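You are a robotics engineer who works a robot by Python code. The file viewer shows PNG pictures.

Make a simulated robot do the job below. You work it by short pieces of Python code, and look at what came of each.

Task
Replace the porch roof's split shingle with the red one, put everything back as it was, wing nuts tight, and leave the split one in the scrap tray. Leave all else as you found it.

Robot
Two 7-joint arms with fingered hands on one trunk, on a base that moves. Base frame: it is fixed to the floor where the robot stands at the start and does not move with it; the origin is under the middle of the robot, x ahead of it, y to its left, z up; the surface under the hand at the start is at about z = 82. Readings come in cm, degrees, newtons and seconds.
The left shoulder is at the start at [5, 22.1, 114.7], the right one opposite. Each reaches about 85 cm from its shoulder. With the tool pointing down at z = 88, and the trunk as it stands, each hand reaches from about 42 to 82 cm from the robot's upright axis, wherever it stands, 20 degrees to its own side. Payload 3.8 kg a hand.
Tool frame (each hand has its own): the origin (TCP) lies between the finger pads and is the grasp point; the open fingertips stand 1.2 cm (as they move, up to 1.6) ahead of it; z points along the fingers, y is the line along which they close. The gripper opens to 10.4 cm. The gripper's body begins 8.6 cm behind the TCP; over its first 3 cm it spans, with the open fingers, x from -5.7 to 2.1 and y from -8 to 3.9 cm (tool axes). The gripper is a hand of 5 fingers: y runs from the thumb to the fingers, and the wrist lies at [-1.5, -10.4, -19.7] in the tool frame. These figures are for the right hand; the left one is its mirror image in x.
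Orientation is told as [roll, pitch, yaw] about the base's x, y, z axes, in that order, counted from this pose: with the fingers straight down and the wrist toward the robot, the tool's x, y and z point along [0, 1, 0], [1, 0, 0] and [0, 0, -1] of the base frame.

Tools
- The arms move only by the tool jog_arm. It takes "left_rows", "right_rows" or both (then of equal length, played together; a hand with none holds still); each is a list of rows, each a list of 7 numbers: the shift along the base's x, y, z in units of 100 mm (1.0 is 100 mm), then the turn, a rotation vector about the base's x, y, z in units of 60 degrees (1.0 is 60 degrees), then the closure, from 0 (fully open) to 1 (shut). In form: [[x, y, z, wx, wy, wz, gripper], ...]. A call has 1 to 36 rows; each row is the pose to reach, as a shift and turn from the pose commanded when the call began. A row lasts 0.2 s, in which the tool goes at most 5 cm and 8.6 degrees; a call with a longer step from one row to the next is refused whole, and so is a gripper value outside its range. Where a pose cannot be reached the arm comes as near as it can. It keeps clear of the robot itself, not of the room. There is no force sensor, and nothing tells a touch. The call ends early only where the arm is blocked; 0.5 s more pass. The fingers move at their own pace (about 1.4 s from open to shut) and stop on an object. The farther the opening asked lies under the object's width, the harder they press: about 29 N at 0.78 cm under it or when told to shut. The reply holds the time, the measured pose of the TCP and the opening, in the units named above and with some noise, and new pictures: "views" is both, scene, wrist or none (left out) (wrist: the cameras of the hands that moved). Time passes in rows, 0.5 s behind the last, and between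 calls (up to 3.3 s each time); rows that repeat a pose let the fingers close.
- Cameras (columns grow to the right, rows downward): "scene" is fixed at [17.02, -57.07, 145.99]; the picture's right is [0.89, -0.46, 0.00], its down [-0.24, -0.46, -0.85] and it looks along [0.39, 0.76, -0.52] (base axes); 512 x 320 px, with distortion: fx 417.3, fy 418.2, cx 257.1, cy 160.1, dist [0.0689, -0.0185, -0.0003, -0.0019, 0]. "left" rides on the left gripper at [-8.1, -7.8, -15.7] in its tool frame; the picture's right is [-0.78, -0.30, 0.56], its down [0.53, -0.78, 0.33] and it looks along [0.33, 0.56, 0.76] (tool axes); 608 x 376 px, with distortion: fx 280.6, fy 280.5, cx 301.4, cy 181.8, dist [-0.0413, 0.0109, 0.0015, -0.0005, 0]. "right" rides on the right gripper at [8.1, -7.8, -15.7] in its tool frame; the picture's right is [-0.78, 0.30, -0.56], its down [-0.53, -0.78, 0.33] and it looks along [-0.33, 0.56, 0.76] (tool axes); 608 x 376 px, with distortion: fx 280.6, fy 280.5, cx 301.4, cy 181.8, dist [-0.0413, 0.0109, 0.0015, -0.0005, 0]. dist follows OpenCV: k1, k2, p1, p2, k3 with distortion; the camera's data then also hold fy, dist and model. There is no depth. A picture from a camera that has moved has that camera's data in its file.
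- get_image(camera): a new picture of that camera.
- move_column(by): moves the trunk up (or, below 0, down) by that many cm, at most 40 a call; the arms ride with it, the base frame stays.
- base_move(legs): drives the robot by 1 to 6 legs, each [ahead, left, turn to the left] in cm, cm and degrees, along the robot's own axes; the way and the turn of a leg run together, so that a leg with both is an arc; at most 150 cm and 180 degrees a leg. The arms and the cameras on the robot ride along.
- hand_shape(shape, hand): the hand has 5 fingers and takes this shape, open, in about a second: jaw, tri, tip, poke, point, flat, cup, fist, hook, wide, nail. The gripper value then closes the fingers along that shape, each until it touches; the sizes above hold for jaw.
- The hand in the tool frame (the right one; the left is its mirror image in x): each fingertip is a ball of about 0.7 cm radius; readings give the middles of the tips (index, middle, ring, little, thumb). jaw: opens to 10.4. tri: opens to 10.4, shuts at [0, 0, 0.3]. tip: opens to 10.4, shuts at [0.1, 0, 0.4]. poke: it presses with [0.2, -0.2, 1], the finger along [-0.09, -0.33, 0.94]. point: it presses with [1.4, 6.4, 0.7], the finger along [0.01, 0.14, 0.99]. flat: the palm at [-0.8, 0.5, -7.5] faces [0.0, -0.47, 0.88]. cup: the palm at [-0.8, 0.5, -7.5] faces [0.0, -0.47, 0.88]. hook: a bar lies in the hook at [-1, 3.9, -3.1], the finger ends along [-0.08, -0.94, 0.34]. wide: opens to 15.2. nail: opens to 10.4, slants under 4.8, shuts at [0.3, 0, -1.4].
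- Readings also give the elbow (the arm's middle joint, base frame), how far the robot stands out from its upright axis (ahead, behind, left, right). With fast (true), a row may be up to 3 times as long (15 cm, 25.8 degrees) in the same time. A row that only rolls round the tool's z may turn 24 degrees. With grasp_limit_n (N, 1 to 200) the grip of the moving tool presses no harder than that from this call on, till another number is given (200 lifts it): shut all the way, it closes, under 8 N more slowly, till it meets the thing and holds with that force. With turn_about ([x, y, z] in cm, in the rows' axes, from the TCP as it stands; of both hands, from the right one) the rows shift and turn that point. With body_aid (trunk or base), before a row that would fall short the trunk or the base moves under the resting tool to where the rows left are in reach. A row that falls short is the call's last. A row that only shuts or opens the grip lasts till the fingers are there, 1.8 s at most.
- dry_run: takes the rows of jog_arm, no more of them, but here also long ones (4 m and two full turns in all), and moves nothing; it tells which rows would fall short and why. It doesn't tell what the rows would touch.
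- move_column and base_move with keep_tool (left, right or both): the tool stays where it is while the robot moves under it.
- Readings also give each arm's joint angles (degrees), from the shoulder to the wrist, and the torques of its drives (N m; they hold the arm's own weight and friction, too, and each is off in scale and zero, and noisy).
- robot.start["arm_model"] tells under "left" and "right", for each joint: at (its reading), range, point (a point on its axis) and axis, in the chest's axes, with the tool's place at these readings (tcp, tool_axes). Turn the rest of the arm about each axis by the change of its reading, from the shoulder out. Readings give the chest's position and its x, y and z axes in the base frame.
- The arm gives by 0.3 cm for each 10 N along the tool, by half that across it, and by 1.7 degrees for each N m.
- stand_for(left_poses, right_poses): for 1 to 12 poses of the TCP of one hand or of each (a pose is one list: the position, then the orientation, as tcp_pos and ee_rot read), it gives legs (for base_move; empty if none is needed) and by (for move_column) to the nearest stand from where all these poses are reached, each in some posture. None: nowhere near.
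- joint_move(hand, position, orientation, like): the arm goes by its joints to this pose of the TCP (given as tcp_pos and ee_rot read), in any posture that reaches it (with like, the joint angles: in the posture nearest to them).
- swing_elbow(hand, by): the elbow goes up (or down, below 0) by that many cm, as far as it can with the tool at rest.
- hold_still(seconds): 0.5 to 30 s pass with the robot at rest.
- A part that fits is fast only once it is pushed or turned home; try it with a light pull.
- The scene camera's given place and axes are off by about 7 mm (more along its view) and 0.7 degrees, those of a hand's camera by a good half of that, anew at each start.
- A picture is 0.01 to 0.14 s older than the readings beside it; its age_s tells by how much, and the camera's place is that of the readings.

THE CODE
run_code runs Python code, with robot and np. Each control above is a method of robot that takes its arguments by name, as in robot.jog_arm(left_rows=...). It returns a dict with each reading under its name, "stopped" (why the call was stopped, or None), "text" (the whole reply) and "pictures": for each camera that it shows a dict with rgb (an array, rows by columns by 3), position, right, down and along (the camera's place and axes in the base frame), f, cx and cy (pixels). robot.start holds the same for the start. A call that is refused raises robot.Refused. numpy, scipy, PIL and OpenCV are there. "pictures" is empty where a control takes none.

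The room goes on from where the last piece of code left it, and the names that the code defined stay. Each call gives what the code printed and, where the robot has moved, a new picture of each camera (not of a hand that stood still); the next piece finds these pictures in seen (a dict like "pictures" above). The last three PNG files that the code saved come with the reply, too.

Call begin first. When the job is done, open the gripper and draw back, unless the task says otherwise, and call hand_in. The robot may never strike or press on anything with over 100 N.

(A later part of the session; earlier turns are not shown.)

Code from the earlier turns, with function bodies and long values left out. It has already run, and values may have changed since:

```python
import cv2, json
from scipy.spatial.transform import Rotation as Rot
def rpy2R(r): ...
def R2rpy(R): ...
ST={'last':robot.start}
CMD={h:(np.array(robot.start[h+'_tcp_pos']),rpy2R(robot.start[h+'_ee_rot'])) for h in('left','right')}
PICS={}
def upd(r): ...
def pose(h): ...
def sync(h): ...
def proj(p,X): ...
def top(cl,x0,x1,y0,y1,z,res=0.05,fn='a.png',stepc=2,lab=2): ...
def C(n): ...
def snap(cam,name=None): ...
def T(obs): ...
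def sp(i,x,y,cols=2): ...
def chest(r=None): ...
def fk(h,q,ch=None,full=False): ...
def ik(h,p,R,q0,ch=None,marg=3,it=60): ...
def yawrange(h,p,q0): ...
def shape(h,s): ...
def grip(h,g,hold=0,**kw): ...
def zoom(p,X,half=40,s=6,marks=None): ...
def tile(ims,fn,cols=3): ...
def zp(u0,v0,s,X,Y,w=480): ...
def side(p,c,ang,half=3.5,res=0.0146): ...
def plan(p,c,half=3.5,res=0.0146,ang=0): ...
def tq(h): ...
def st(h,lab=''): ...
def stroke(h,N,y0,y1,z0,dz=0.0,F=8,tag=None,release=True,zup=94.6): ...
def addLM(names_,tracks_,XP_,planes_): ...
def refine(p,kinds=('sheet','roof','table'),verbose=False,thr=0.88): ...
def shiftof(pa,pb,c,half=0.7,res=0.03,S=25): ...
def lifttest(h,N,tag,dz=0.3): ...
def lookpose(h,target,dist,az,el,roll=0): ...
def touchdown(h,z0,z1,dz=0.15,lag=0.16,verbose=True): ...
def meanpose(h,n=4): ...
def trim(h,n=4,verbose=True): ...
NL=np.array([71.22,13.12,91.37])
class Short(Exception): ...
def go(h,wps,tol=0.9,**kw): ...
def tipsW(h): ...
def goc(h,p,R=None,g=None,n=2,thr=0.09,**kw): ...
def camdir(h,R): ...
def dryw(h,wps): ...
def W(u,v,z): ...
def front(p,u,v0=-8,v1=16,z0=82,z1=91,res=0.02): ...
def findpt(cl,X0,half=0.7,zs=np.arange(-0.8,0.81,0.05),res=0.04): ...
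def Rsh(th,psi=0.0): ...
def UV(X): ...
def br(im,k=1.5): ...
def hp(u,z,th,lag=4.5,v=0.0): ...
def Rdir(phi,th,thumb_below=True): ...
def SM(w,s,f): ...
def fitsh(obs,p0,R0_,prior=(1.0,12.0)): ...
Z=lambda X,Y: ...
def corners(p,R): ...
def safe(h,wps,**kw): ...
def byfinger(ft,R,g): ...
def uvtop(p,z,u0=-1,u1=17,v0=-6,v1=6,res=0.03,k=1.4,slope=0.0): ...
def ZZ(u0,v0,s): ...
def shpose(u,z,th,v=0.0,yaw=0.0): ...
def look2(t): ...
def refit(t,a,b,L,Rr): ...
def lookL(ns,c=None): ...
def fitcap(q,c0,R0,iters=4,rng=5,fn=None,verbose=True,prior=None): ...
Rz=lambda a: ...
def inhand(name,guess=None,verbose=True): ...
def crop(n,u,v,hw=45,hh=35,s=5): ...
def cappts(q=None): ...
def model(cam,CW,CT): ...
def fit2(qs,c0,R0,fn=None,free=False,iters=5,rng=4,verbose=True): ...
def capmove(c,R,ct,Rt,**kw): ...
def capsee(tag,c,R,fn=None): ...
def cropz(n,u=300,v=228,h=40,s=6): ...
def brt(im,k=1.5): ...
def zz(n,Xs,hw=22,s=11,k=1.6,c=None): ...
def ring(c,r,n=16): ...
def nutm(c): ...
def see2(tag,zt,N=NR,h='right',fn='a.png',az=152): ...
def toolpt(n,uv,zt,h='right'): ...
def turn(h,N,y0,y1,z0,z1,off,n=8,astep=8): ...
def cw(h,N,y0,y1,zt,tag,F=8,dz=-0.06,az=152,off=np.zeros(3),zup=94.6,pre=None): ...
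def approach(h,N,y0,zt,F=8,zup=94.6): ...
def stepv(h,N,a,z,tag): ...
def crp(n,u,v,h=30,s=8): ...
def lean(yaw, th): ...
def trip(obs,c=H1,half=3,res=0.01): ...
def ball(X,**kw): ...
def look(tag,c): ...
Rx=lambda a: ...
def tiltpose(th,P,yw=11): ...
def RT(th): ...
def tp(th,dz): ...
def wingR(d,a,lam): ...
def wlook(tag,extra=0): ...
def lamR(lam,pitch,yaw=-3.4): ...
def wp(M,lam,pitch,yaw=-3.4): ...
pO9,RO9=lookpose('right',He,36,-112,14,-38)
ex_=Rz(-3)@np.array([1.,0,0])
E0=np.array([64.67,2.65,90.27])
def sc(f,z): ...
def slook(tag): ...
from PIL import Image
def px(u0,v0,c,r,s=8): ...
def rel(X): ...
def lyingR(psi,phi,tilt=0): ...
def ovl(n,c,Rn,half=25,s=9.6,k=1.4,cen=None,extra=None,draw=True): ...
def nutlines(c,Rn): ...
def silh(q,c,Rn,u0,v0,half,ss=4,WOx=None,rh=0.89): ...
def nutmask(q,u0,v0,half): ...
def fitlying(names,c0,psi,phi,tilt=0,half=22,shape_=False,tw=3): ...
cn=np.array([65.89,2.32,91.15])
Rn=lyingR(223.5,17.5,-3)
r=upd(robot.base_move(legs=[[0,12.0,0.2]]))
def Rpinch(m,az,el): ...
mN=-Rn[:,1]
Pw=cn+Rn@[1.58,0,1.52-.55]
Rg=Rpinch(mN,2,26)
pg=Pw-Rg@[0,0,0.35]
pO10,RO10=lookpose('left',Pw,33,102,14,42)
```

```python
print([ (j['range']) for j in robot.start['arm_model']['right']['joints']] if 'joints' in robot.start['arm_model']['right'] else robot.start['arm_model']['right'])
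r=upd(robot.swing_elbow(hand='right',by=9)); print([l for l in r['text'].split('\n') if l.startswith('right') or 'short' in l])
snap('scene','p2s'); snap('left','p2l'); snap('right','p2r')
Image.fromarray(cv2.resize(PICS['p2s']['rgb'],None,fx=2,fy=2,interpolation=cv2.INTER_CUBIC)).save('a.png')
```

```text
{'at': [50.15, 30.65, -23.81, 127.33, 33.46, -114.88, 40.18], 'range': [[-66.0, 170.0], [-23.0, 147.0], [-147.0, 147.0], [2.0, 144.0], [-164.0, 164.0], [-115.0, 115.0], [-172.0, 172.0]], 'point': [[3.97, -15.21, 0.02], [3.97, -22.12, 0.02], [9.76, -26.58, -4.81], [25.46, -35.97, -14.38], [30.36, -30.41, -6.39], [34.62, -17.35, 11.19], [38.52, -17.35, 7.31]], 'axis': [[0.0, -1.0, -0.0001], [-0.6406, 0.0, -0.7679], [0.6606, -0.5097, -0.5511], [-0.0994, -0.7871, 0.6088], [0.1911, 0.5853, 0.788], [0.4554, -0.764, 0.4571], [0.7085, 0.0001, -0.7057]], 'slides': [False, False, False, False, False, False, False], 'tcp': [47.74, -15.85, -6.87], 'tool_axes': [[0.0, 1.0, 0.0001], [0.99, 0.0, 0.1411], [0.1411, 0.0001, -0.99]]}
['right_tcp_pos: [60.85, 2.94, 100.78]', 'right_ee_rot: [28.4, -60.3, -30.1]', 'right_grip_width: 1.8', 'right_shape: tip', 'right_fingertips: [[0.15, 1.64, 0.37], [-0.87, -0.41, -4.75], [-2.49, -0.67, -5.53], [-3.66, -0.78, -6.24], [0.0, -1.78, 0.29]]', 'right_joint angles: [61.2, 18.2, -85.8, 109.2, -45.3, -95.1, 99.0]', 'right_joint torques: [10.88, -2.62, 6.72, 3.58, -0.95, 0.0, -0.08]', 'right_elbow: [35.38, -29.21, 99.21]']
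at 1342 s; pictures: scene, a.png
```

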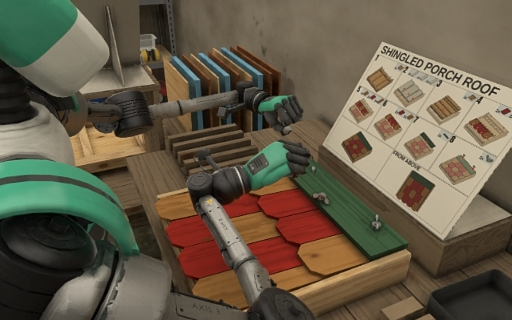

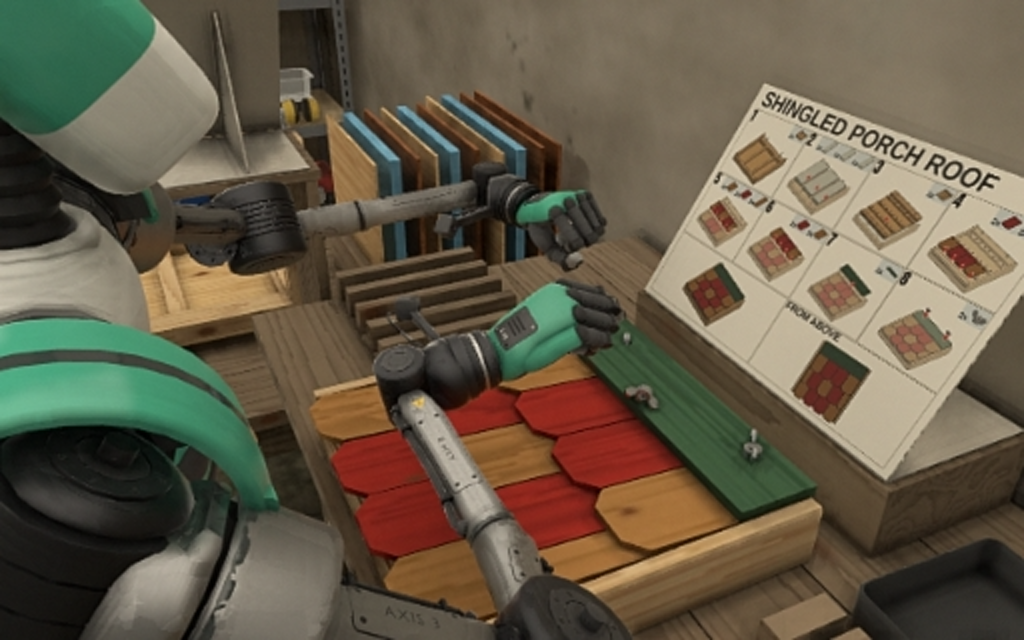

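```python
good=[]
for n in PICS:
    if PICS[n].get('cam') in('left','right') and (n[0] in 'rl' and n[1:].isdigit()):
        q=C(n); uv=proj(q,[[38,0,86],[45,6,86],[45,-6,86]]); d=(np.array([42,0,86])-q['position'])@q['along']
        if d>5 and (uv>5).all() and (uv[:,0]<600).all() and (uv[:,1]<370).all(): good.append(n)
print(good)
tile([plan(n,[44,2,87],12,0.05) for n in ['sc0s']+good[:5]],'a.png')
```

```text
['r3', 'r4', 'l4', 'l10']
at 1342 s; pictures: a.png
```

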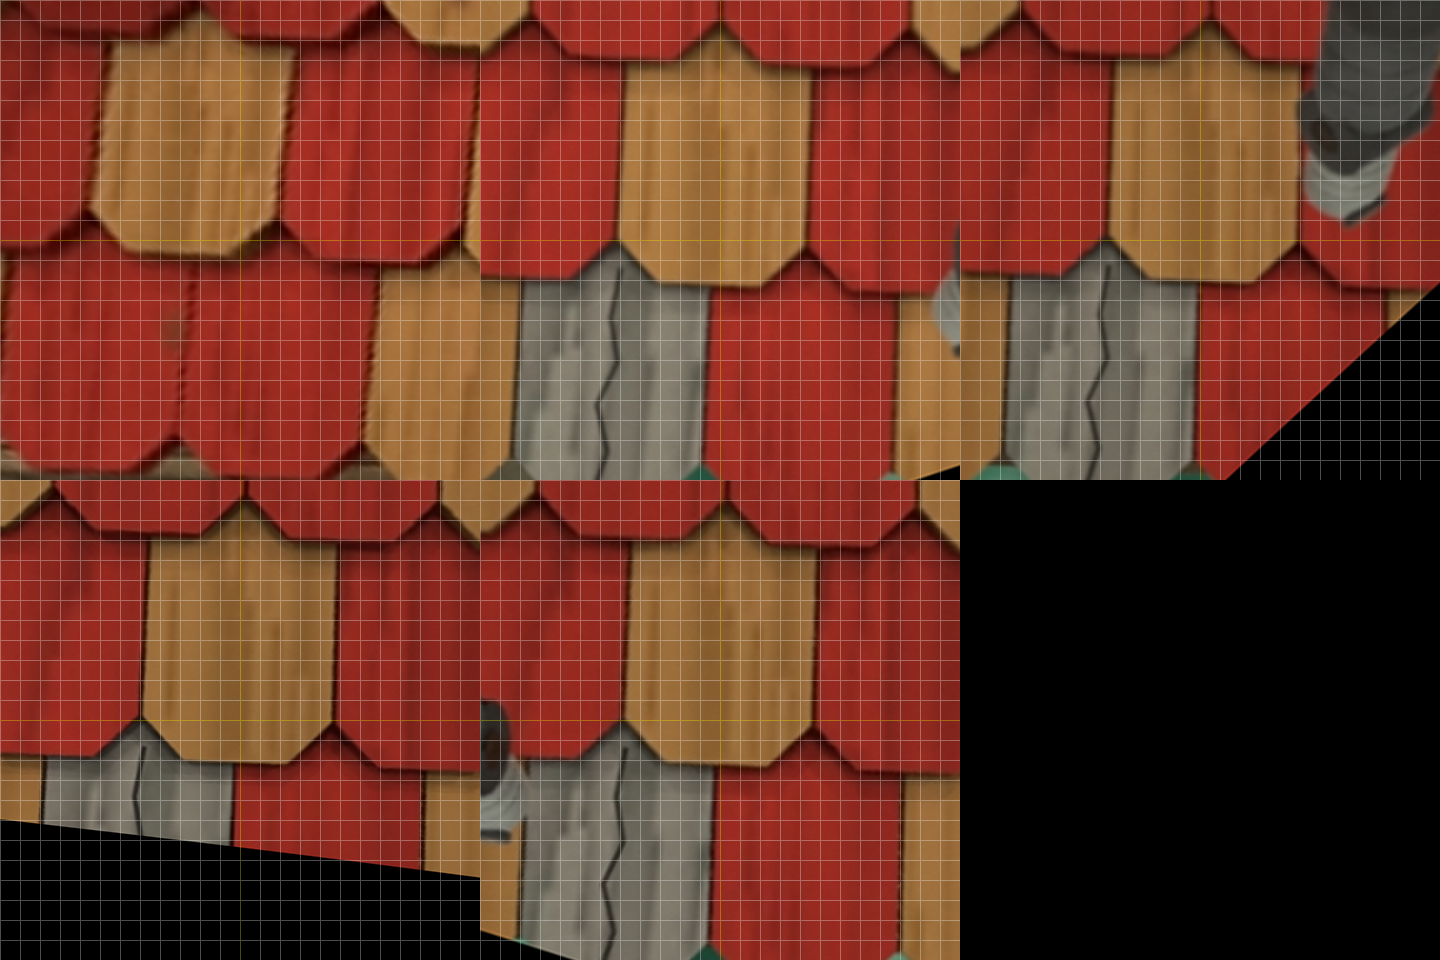

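```python
cc=[44,2,87]
print(trip([('sc0s',(130,248)),('r3',(177,282)),('r4',(188,278)),('l4',(184,280)),('l10',(184,281))],c=cc,half=12,res=0.05))
print(trip([('sc0s',(230,256)),('r3',(280,286)),('r4',(292,282)),('l4',(285,282)),('l10',(286,285))],c=cc,half=12,res=0.05))
print(trip([('sc0s',(245,38)),('r3',(285,65)),('r4',(295,58)),('l4',(290,58)),('l10',(290,62))],c=cc,half=12,res=0.05))
q=C('p2r'); print(q['position'])
print(trip([('sc0s',(370,440)),('r3',(415,470))],c=cc,half=12,res=0.05))
```

```text
(array([42.24,  4.73, 89.59]), [0.23, 0.07, 0.08, 0.1, 0.04])
(array([42.03, -0.06, 89.52]), [0.06, 0.04, 0.06, 0.06, 0.03])
(array([52.61, -0.32, 89.08]), [0.19, 0.15, 0.03, 0.05, 0.04])
[ 43.97960926  12.47728081 102.47844923]
(array([33.3 , -6.5 , 89.25]), [0.07, 0.07])
at 1342 s; pictures: none, as the robot has not moved
```

```python
Rg=Rpinch(mN,0,34); ey_=np.cross([0,0,1.],ex_)
def fz(f,y,z):
    X=E0+ex_*f+[0,0,z]; return X+ey_*(y-X[1])/ey_[1]
def pw(f,y,z,g=None): return (fz(f,y,z)-Rg@[0,0,0.35],Rg,g)
p_=pw(0.1,2.65,1.8)[0]; print(R2rpy(Rg).round(1),Rg[:,1].round(2),'wrist',(p_+Rg@[-1.5,-10.4,-19.7]).round(1),'cam',(p_+Rg@[8.1,-7.8,-15.7]).round(1))
def plook(tag,cn_=None,Rn_=None,draw=False):
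    snap('left',tag+'l');snap('right',tag+'r'); refine(tag+'l',kinds=('sheet',)); refine(tag+'r',kinds=('sheet',)); X=tipsW('right')[[0,4]]
    print(tag,'index',rel(X[0]),'thumb',rel(X[1]),'w',ST['last']['right_grip_width'],'elbow',ST['last']['right_elbow'],tq('right'))
    cen=(X[0]+X[1])/2*0.5+0.5*Pw if cn_ is None else cn_
    return [ovl(tag+'r',cn if cn_ is None else cn_,Rn if Rn_ is None else Rn_,half=40,s=6,cen=cen,draw=draw,extra=[(X[0],.75),(X[1],.75)]),
            ovl(tag+'l',cn if cn_ is None else cn_,Rn if Rn_ is None else Rn_,half=30,s=8,cen=cen,draw=draw,extra=[(X[0],.75),(X[1],.75)])]
safe('right',[pw(-3,2.65,7,0.79),pw(-2.5,2.65,3.2)],quiet=True,step=1.5)
ims=plook('p3',draw=True); tile(ims,'a.png',cols=2); print(ST['last']['right_joint angles'])
```

```text
[ 22.1 -52.9 -27. ] [ 0.54 -0.27  0.8 ] wrist [42.3  4.1 94.6] cam [48.5 12.6 96.7]
p3 index [-1.46  2.49  4.66] thumb [-3.61  3.45  1.82] w 2.11 elbow [33.97, -28.28, 97.79] [11.47 -2.09  6.41  4.03 -1.06 -0.09 -0.09]
[57.4, 16.1, -86.2, 102.0, -41.0, -93.7, 102.6]
at 1343 s; pictures: scene, right, a.png
```

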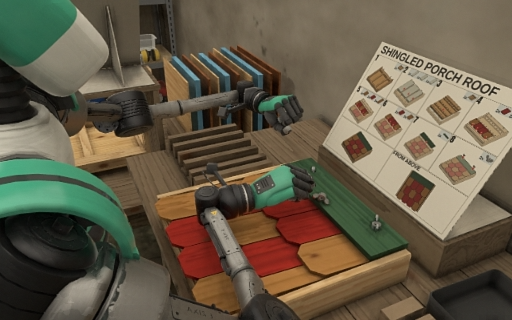

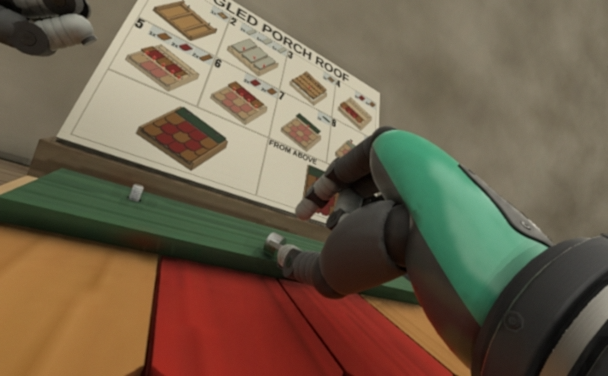

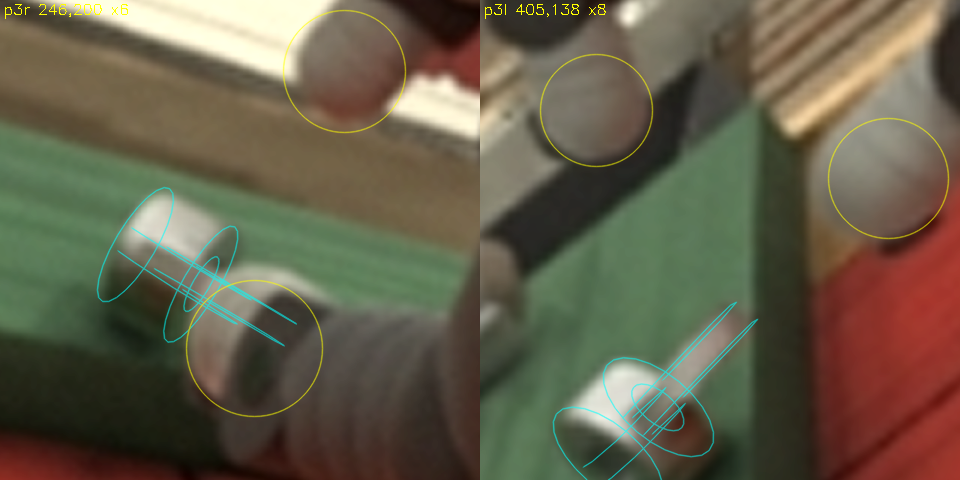

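```python
im=brt(side('p3l',[56,3.5,92],0,11,0.025),1.3); Image.fromarray(im).save('a.png'); print(pose('right')[0],CMD['right'][0])
```

```text
[61.87  2.94 93.76] [61.87640598  2.65       93.66571752]
at 1343 s; pictures: a.png
```

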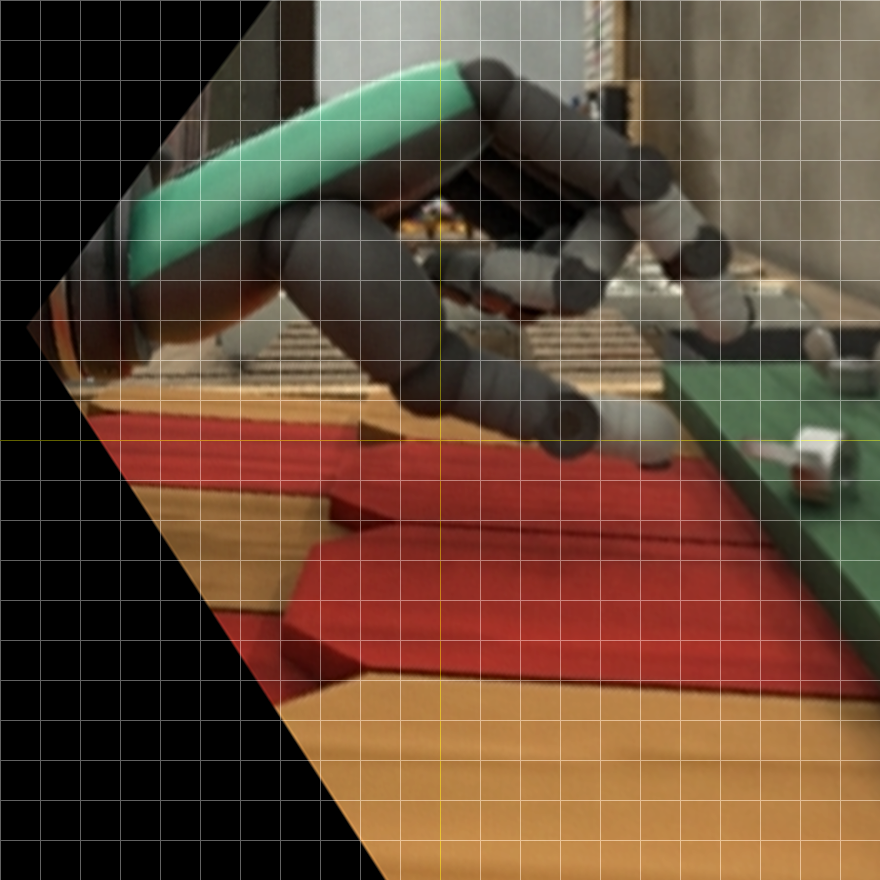

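```python
goc('right',pw(-1.8,2.5,1.65)[0],Rg,step=0.7); ims=plook('p4')
goc('right',pw(-0.6,2.5,1.65)[0],Rg,step=0.4); ims+=plook('p5')
tile(ims,'a.png',cols=2)
```

```text
p4 index [-0.78  2.08  3.09] thumb [-2.93  3.06  0.25] w 2.11 elbow [33.92, -27.89, 97.25] [10.99 -2.7   6.01  3.45 -1.14  0.05  0.  ]
p5 index [0.51 2.01 2.94] thumb [-1.64  2.99  0.1 ] w 2.11 elbow [33.93, -27.74, 97.51] [12.26 -2.37  6.49  3.66 -1.   -0.01 -0.04]
at 1346 s; pictures: scene, right, a.png
```

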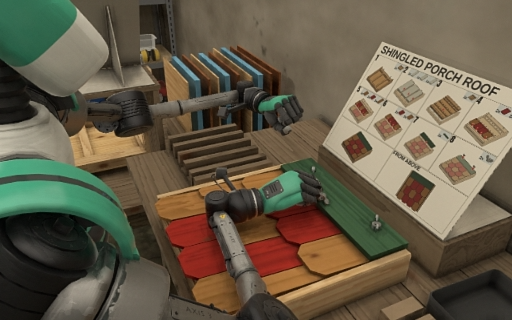

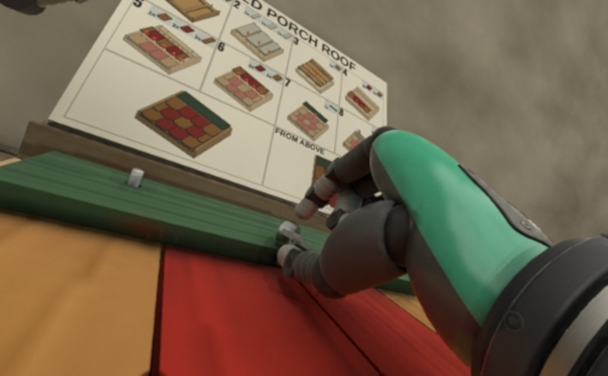

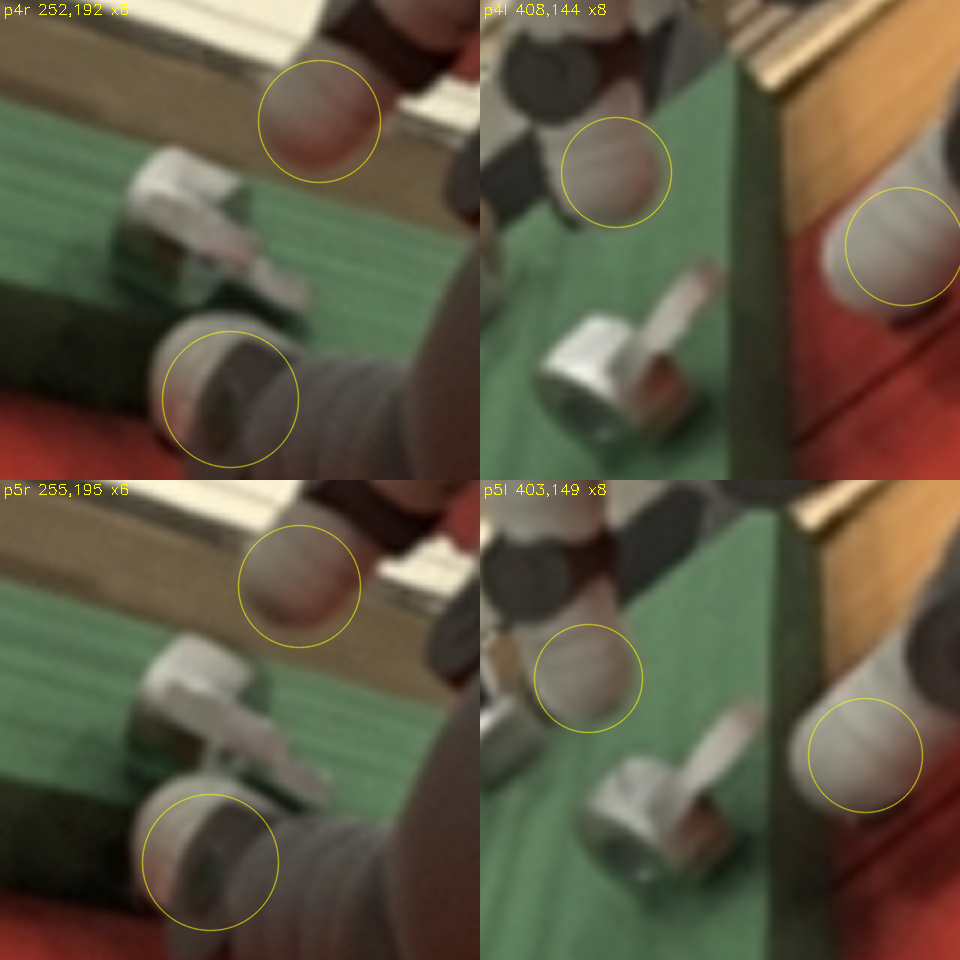

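```python
def plook2(tag,c=None):
    ims=plook(tag); return [ims[0],brt(side(tag+'l',fz(0,2.7,1.5) if c is None else c,0,3,0.0125),1.4)]
goc('right',pw(-0.02,2.5,1.72)[0],Rg,step=0.25); ims=plook2('p6')
tile(ims,'a.png',cols=2)
```

```text
p6 index [1.04 2.1  3.05] thumb [-1.12  3.08  0.21] w 2.11 elbow [34.24, -27.43, 97.94] [11.97 -2.15  6.08  4.11 -1.12 -0.11 -0.08]
at 1347 s; pictures: scene, right, a.png
```

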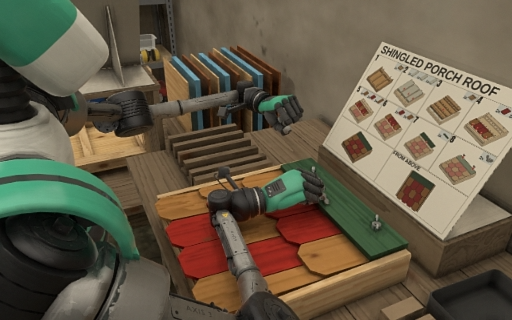

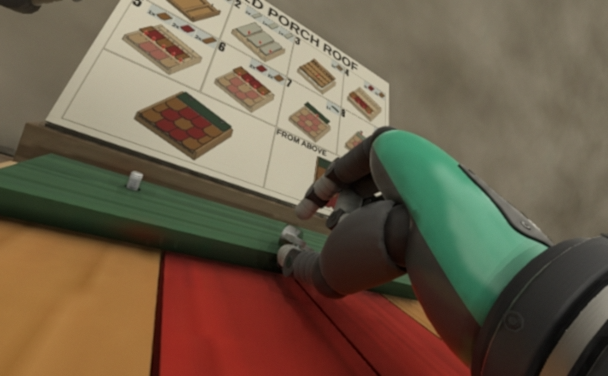

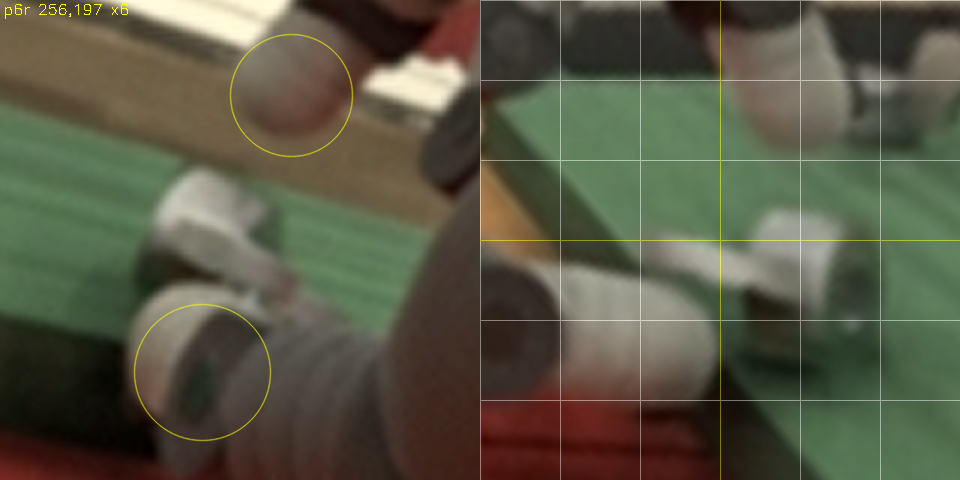

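```python
p,R=CMD['right']; go('right',(p+[0.04,-0.2,0.08],None,None),quiet=True); ims=plook2('p7')
grip('right',1.0,hold=8,grasp_limit_n=7); ims+=plook2('p8')
tile(ims,'a.png',cols=2)
```

```text
p7 index [1.13 1.95 3.34] thumb [-1.02  2.93  0.5 ] w 2.11 elbow [34.1, -27.84, 97.67] [12.36 -2.73  6.2   3.28 -1.11  0.    0.02]
p8 index [0.56 2.36 2.51] thumb [-0.44  2.6   1.45] w 0.0 elbow [34.1, -27.84, 97.67] [11.98 -1.73  6.27  3.07 -0.98 -0.07 -0.01]
at 1351 s; pictures: scene, right, a.png
```

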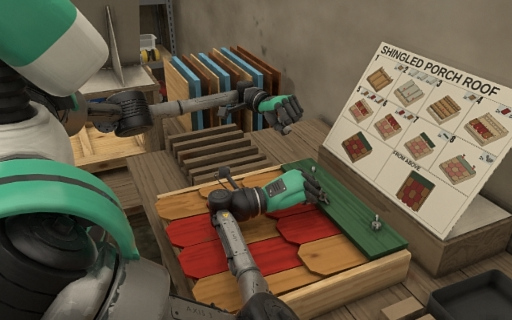

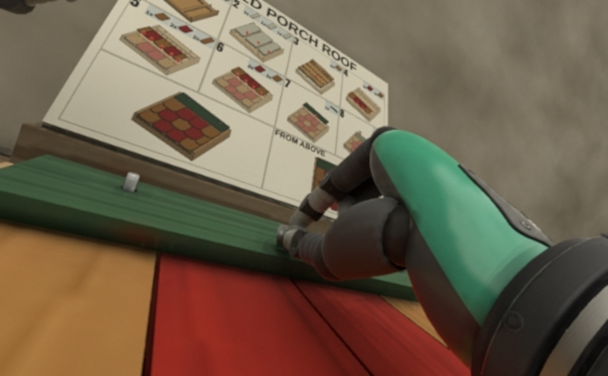

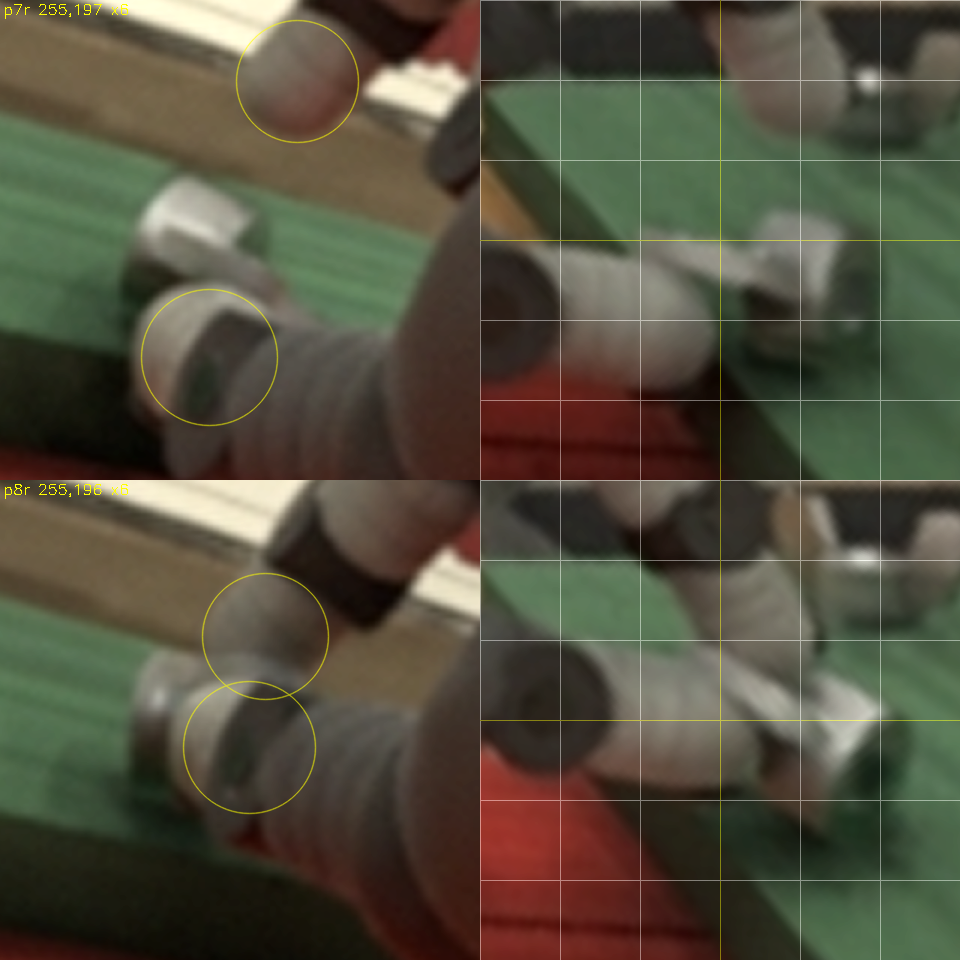

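```python
p,R=CMD['right']; go('right',(p+[0.2,0,0.7],None,None),step=0.3,quiet=True); ims=plook2('p9',fz(0.5,2.5,2.2))
go('right',(p+[1.2,0,1.6],None,None),step=0.4,quiet=True); ims+=plook2('p10',fz(1.5,2.5,3))
tile(ims,'a.png',cols=2); print(ST['last']['right_fingertips'])
```

```text
p9 index [0.78 2.26 3.14] thumb [-0.21  2.49  2.07] w 0.0 elbow [34.67, -27.84, 98.47] [11.74 -2.54  6.59  3.72 -1.04  0.   -0.07]
p10 index [1.71 2.28 4.14] thumb [0.72 2.51 3.07] w 0.0 elbow [34.82, -28.02, 98.4] [12.54 -2.8   6.33  3.36 -1.16 -0.01 -0.04]
[[0.14, 0.72, 0.45], [-0.97, -0.17, -5.93], [-2.54, -0.43, -6.55], [-3.75, -0.56, -6.95], [-0.03, -0.72, 0.23]]
at 1353 s; pictures: scene, right, a.png
```

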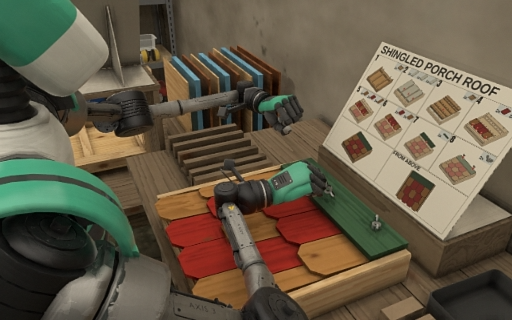

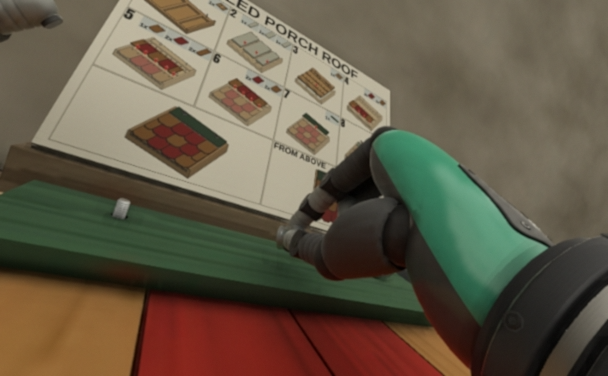

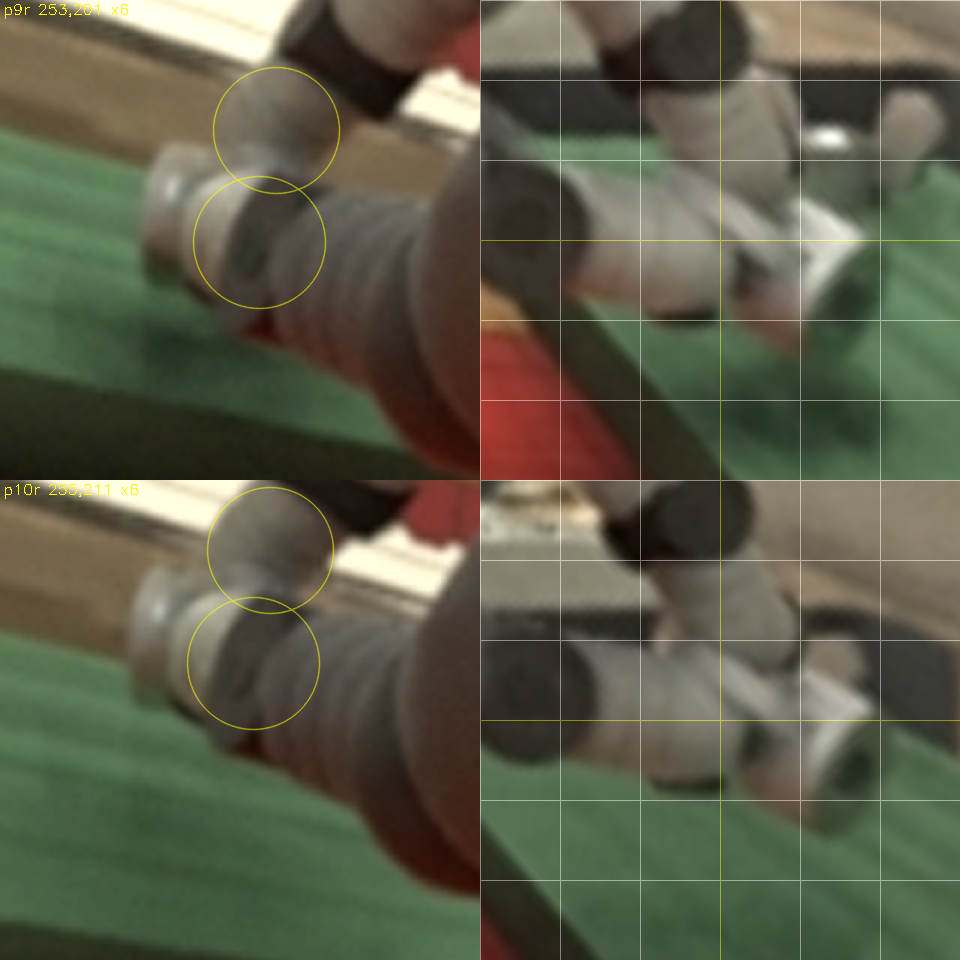

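```python
def toolRn(beta,tx=0,tz=0):
    # nut frame in the right tool: axis beta deg from -z toward -x
    b=np.radians(beta); a=np.array([-np.sin(b),0,-np.cos(b)]); s=np.array([np.cos(b),0,-np.sin(b)])
    return Rot.from_rotvec(np.radians([tx,0,tz])).as_matrix()@np.array([s,np.cross(a,s),a]).T
def inhand(name,ct,Rt):
    q=PICS[name]; return None
p,R=pose('right'); P10=(p.copy(),R.copy())
Rt=toolRn(47,-6); ct=np.array([0.05,0,0.35])-Rt@[1.45,0,1.4-.55]; print(ct)
tile([ovl(n,p+R@ct,R@Rt) for n in ['p10r','p10l']],'a.png',cols=2)
Ct=np.array([69,1.5,92.4])
from scipy.spatial.transform import Slerp
def orbit(h,Rend,cend,ct,n=10):
    p,R=CMD[h]; c0=p+R@ct; S=Slerp([0,1],Rot.from_matrix([R,Rend])); out=[]
    for t in np.linspace(0,1,n+1)[1:]:
        Ri=S(t).as_matrix(); out.append((c0+(np.array(cend)-c0)*t-Ri@ct,Ri,None))
    return out
for yaw in (60,75,90):
    wp=orbit('right',lean(yaw,45),Ct,ct); print(yaw,dryw('right',wp)[:200],[ (w[0]+w[1]@[-1.5,-10.4,-19.7])[2].round(0) for w in wp],[ (w[0]+w[1]@[8.1,-7.8,-15.7])[2].round(0) for w in wp])
```

```text
[-0.31724698  0.17144356  1.9811765 ]
60 every row is in reach [np.float64(97.0), np.float64(98.0), np.float64(100.0), np.float64(101.0), np.float64(102.0), np.float64(104.0), np.float64(105.0), np.float64(106.0), np.float64(107.0), np.float64(109.0)] [np.float64(98.0), np.float64(97.0), np.float64(97.0), np.float64(97.0), np.float64(97.0), np.float64(97.0), np.float64(98.0), np.float64(98.0), np.float64(98.0), np.float64(99.0)]
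75 every row is in reach [np.float64(97.0), np.float64(98.0), np.float64(99.0), np.float64(100.0), np.float64(101.0), np.float64(103.0), np.float64(104.0), np.float64(106.0), np.float64(107.0), np.float64(109.0)] [np.float64(97.0), np.float64(97.0), np.float64(96.0), np.float64(96.0), np.float64(96.0), np.float64(96.0), np.float64(97.0), np.float64(97.0), np.float64(98.0), np.float64(99.0)]
90 every row is in reach [np.float64(96.0), np.float64(97.0), np.float64(98.0), np.float64(99.0), np.float64(100.0), np.float64(102.0), np.float64(103.0), np.float64(105.0), np.float64(107.0), np.float64(109.0)] [np.float64(97.0), np.float64(96.0), np.float64(96.0), np.float64(95.0), np.float64(95.0), np.float64(95.0), np.float64(96.0), np.float64(97.0), np.float64(98.0), np.float64(99.0)]
at 1353 s; pictures: scene, a.png
```

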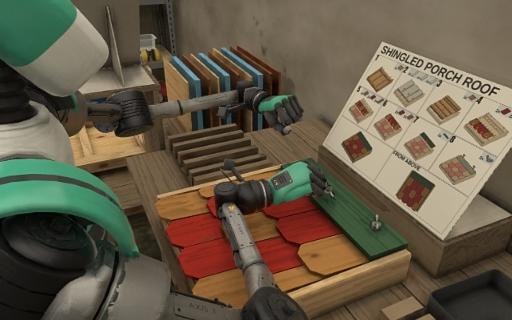

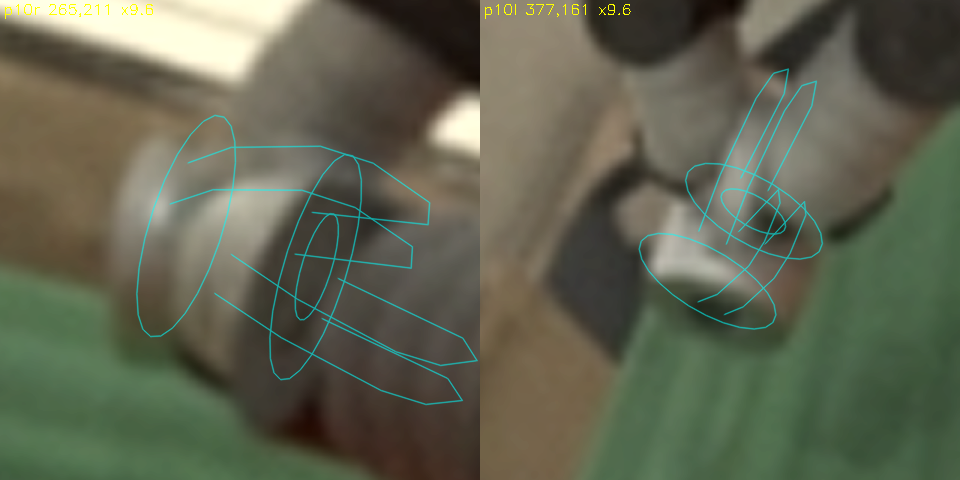

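```python
ct=np.array([-0.2,0.05,2.1])
p,R=CMD['right']; go('right',(np.array([68.6,1.8,92.5])-R@ct,None,None),step=0.5,quiet=True)
wp=orbit('right',lean(75,45),Ct,ct,n=10)
go('right',wp[:5],step=1,astep=4,quiet=True); ims=plook2('p11',Ct)
go('right',wp[5:],step=1,astep=4,quiet=True); ims+=plook2('p12',Ct)
tile(ims,'a.png',cols=2); print(ST['last']['right_joint angles'])
```

```text
p11 index [3.18 2.49 3.59] thumb [2.27 1.6  2.93] w 0.0 elbow [36.87, -34.92, 106.26] [12.95  0.63  8.28  2.15 -0.84 -0.04  0.  ]
p12 index [3.13 2.61 3.13] thumb [2.79 1.23 3.41] w 0.0 elbow [39.05, -33.22, 118.95] [15.6   0.41  8.18 -0.88 -0.42  0.25 -0.03]
[104.7, 26.3, -110.6, 99.0, 37.3, -38.3, 15.8]
at 1361 s; pictures: scene, right, a.png
```

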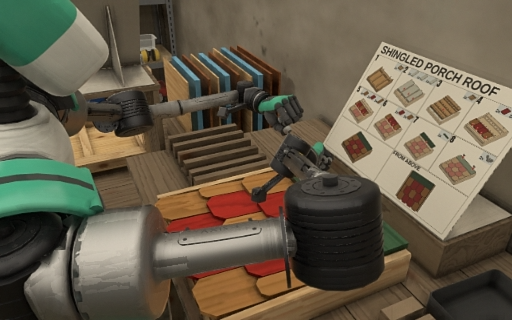

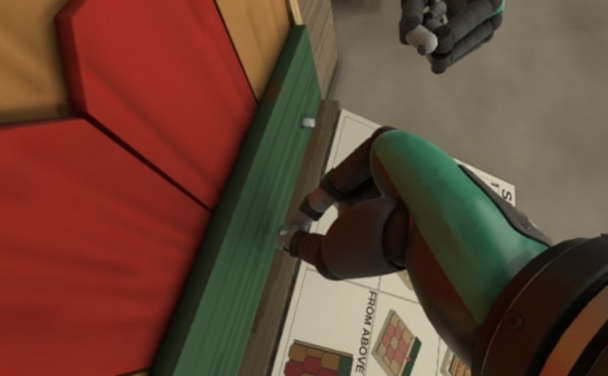

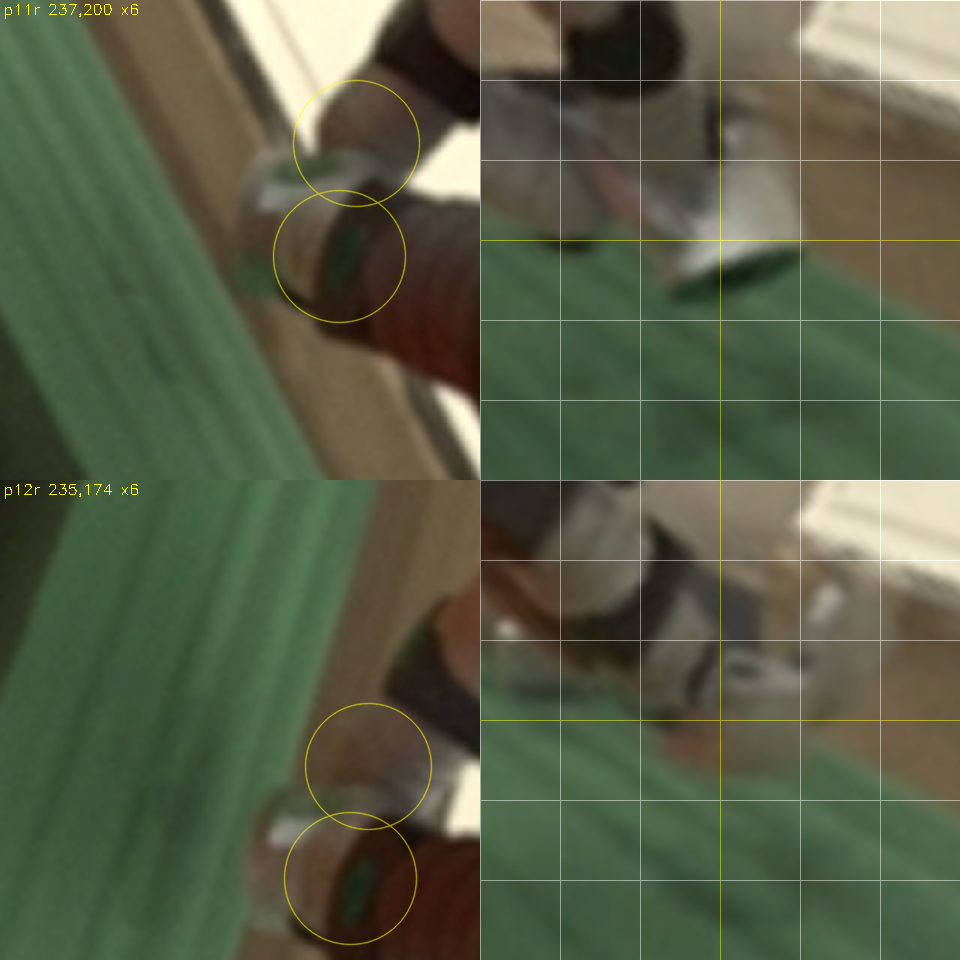

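```python
p,R=pose('right'); Rt=toolRn(45,-6); print((R@Rt).round(2),p+R@ct)
tile([ovl(n,p+R@ct,R@Rt,half=20,s=12,k=1.9,draw=d) for d in (True,False) for n in ['p12r','p12l']],'a.png',cols=2)
```

```text
[[-0.98 -0.19 -0.02]
 [ 0.19 -0.98 -0.07]
 [-0.   -0.07  1.  ]] [68.98486931  1.59173389 92.47925244]
at 1361 s; pictures: a.png
```

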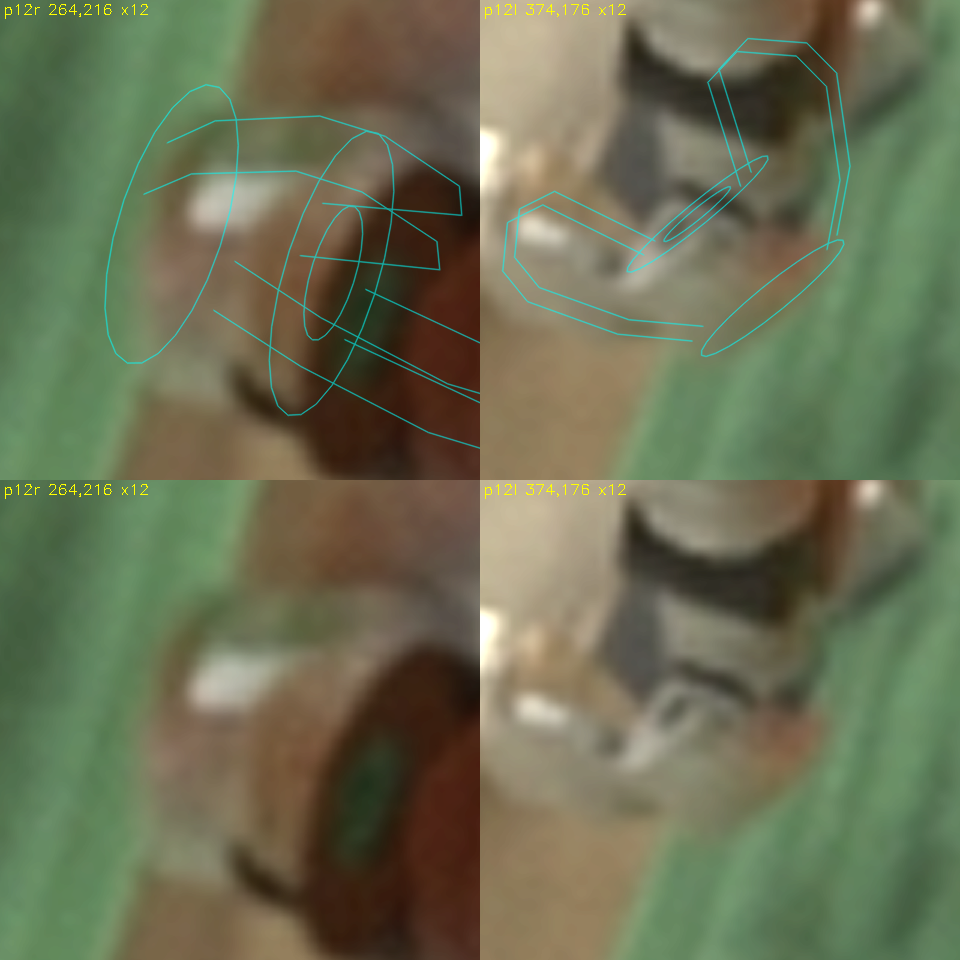

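```python
for az,el,roll,d in [(110,20,42,30),(118,20,42,30),(125,20,42,30),(118,25,42,30),(125,25,42,30),(132,20,42,30)]:
    p,R=lookpose('left',NL+[0,0,.5],d,az,el,roll); print(az,el,roll,p.round(1),R2rpy(R).round(0),'wrist',(p+R@[1.5,-10.4,-19.7]).round(1),dryw('left',[(p,R,None)])[:110])
for yaw in (75,90):
    R=lean(yaw,45); p=np.array([NL[0],NL[1],92.4])-R@ct; print(yaw,p.round(1),(p+R@[-1.5,-10.4,-19.7]).round(1),(p+R@[8.1,-7.8,-15.7]).round(1),dryw('right',[(p,R,None),(p-[0,0,1.5],R,None)])[:200])
```

```text
110 20 42 [75.2 26.3 98.8] [ 14. -47. -82.] wrist [ 69.   47.  104.5] left hand would fall short: row 2 (row 2: the arm is stretched; short by 2.8 cm and 3.0 degrees; the last pose
118 20 42 [73.3 26.7 98.8] [ 14. -47. -74.] wrist [ 64.3  46.3 104.5] every row is in reach
125 20 42 [71.6 26.9 98.8] [ 14. -47. -67.] wrist [ 60.3  45.3 104.5] every row is in reach
118 25 42 [73.6 26.2 99.7] [ 13. -42. -73.] wrist [ 64.9  45.3 107.3] every row is in reach
125 25 42 [72.  26.4 99.7] [ 13. -42. -66.] wrist [ 61.   44.3 107.3] every row is in reach
132 20 42 [69.9 26.8 98.8] [ 14. -47. -60.] wrist [ 56.5  43.7 104.5] every row is in reach
75 [69.6 13.5 93.7] [ 54.5   6.8 108.7] [51.4 10.3 99.1] every row is in reach
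90 [69.6 13.1 93.7] [ 56.7   2.7 108.7] [52.8  5.3 99.1] every row is in reach
at 1361 s; pictures: scene
```

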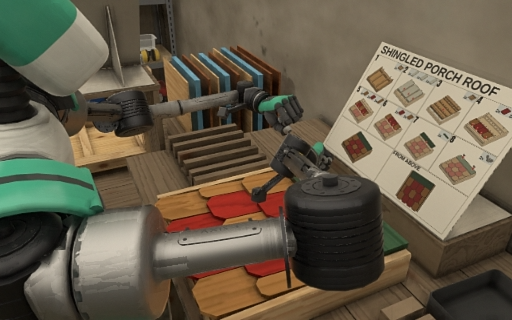

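```python
pO11,RO11=lookpose('left',NL+[0,0,.5],30,118,20,42)
safe('left',(pO11,RO11,None),quiet=True)
wp=orbit('right',lean(90,45),[70.3,7.0,92.5],ct,n=6)+[(np.array([NL[0],NL[1],92.5])-lean(90,45)@ct,lean(90,45),None)]
go('right',wp,step=0.8,astep=4,quiet=True)
def nlook(tag,zc=92.0):
    snap('left',tag+'l');snap('right',tag+'r'); refine(tag+'l',kinds=('sheet',)); refine(tag+'r',kinds=('sheet',)); p,R=pose('right')
    print(tag,'hub est',(p+R@ct).round(2),R2rpy(R).round(1),ST['last']['right_fingertips'][0],ST['last']['right_fingertips'][4],tq('right'))
    out=[]
    for n in (tag+'r',tag+'l'):
        d=C(n)['position']-NL; az=np.degrees(np.arctan2(d[1],d[0])); im=brt(side(n,[NL[0],NL[1],zc],az+90,2.4,0.01),1.7); cv2.putText(im,f'{n} az{az:.0f}',(3,18),0,0.6,(255,255,0),2); out.append(im)
    return out
ims=nlook('p13'); tile(ims,'a.png',cols=2)
```

```text
p13 hub est [71.28 13.24 92.54] [-45.   -0.3  89.8] [0.22, 0.65, 0.46] [0.03, -0.56, 0.32] [15.58  1.09  7.22 -3.02 -0.24  0.62  0.01]
at 1366 s; pictures: scene, right, left, a.png
```

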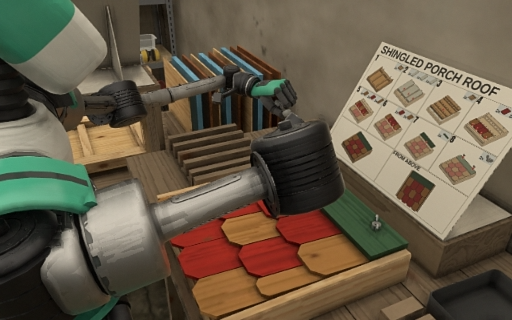

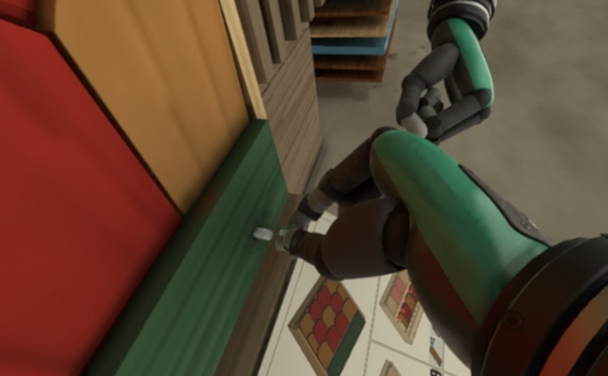

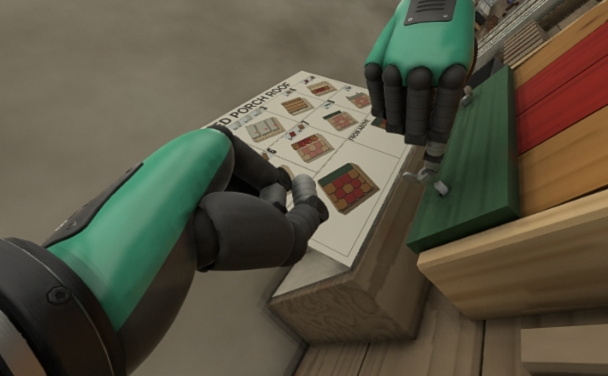

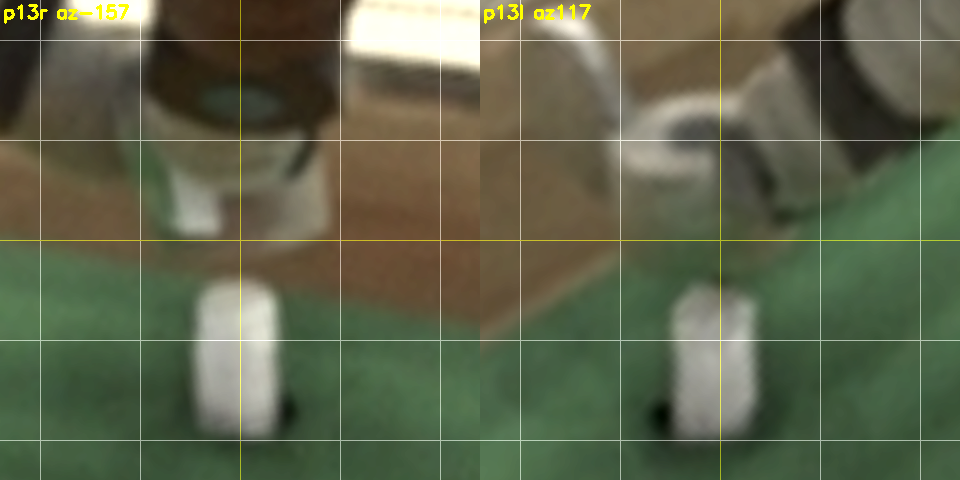

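```python
RN=Rot.from_euler('x',6,degrees=True).as_matrix()@lean(90,45)
p,R=CMD['right']; cc=p+R@ct
go('right',(cc+[0,0,-0.45]-RN@ct,RN,None),step=0.3,astep=3,quiet=True)
ims=nlook('p14'); tile(ims,'a.png',cols=2)
```

```text
p14 hub est [71.25 13.38 92.25] [-45.   -6.1  89.8] [0.22, 0.65, 0.46] [0.03, -0.56, 0.32] [15.56  0.87  8.63 -1.75 -0.25  0.45  0.12]
at 1368 s; pictures: scene, right, a.png
```

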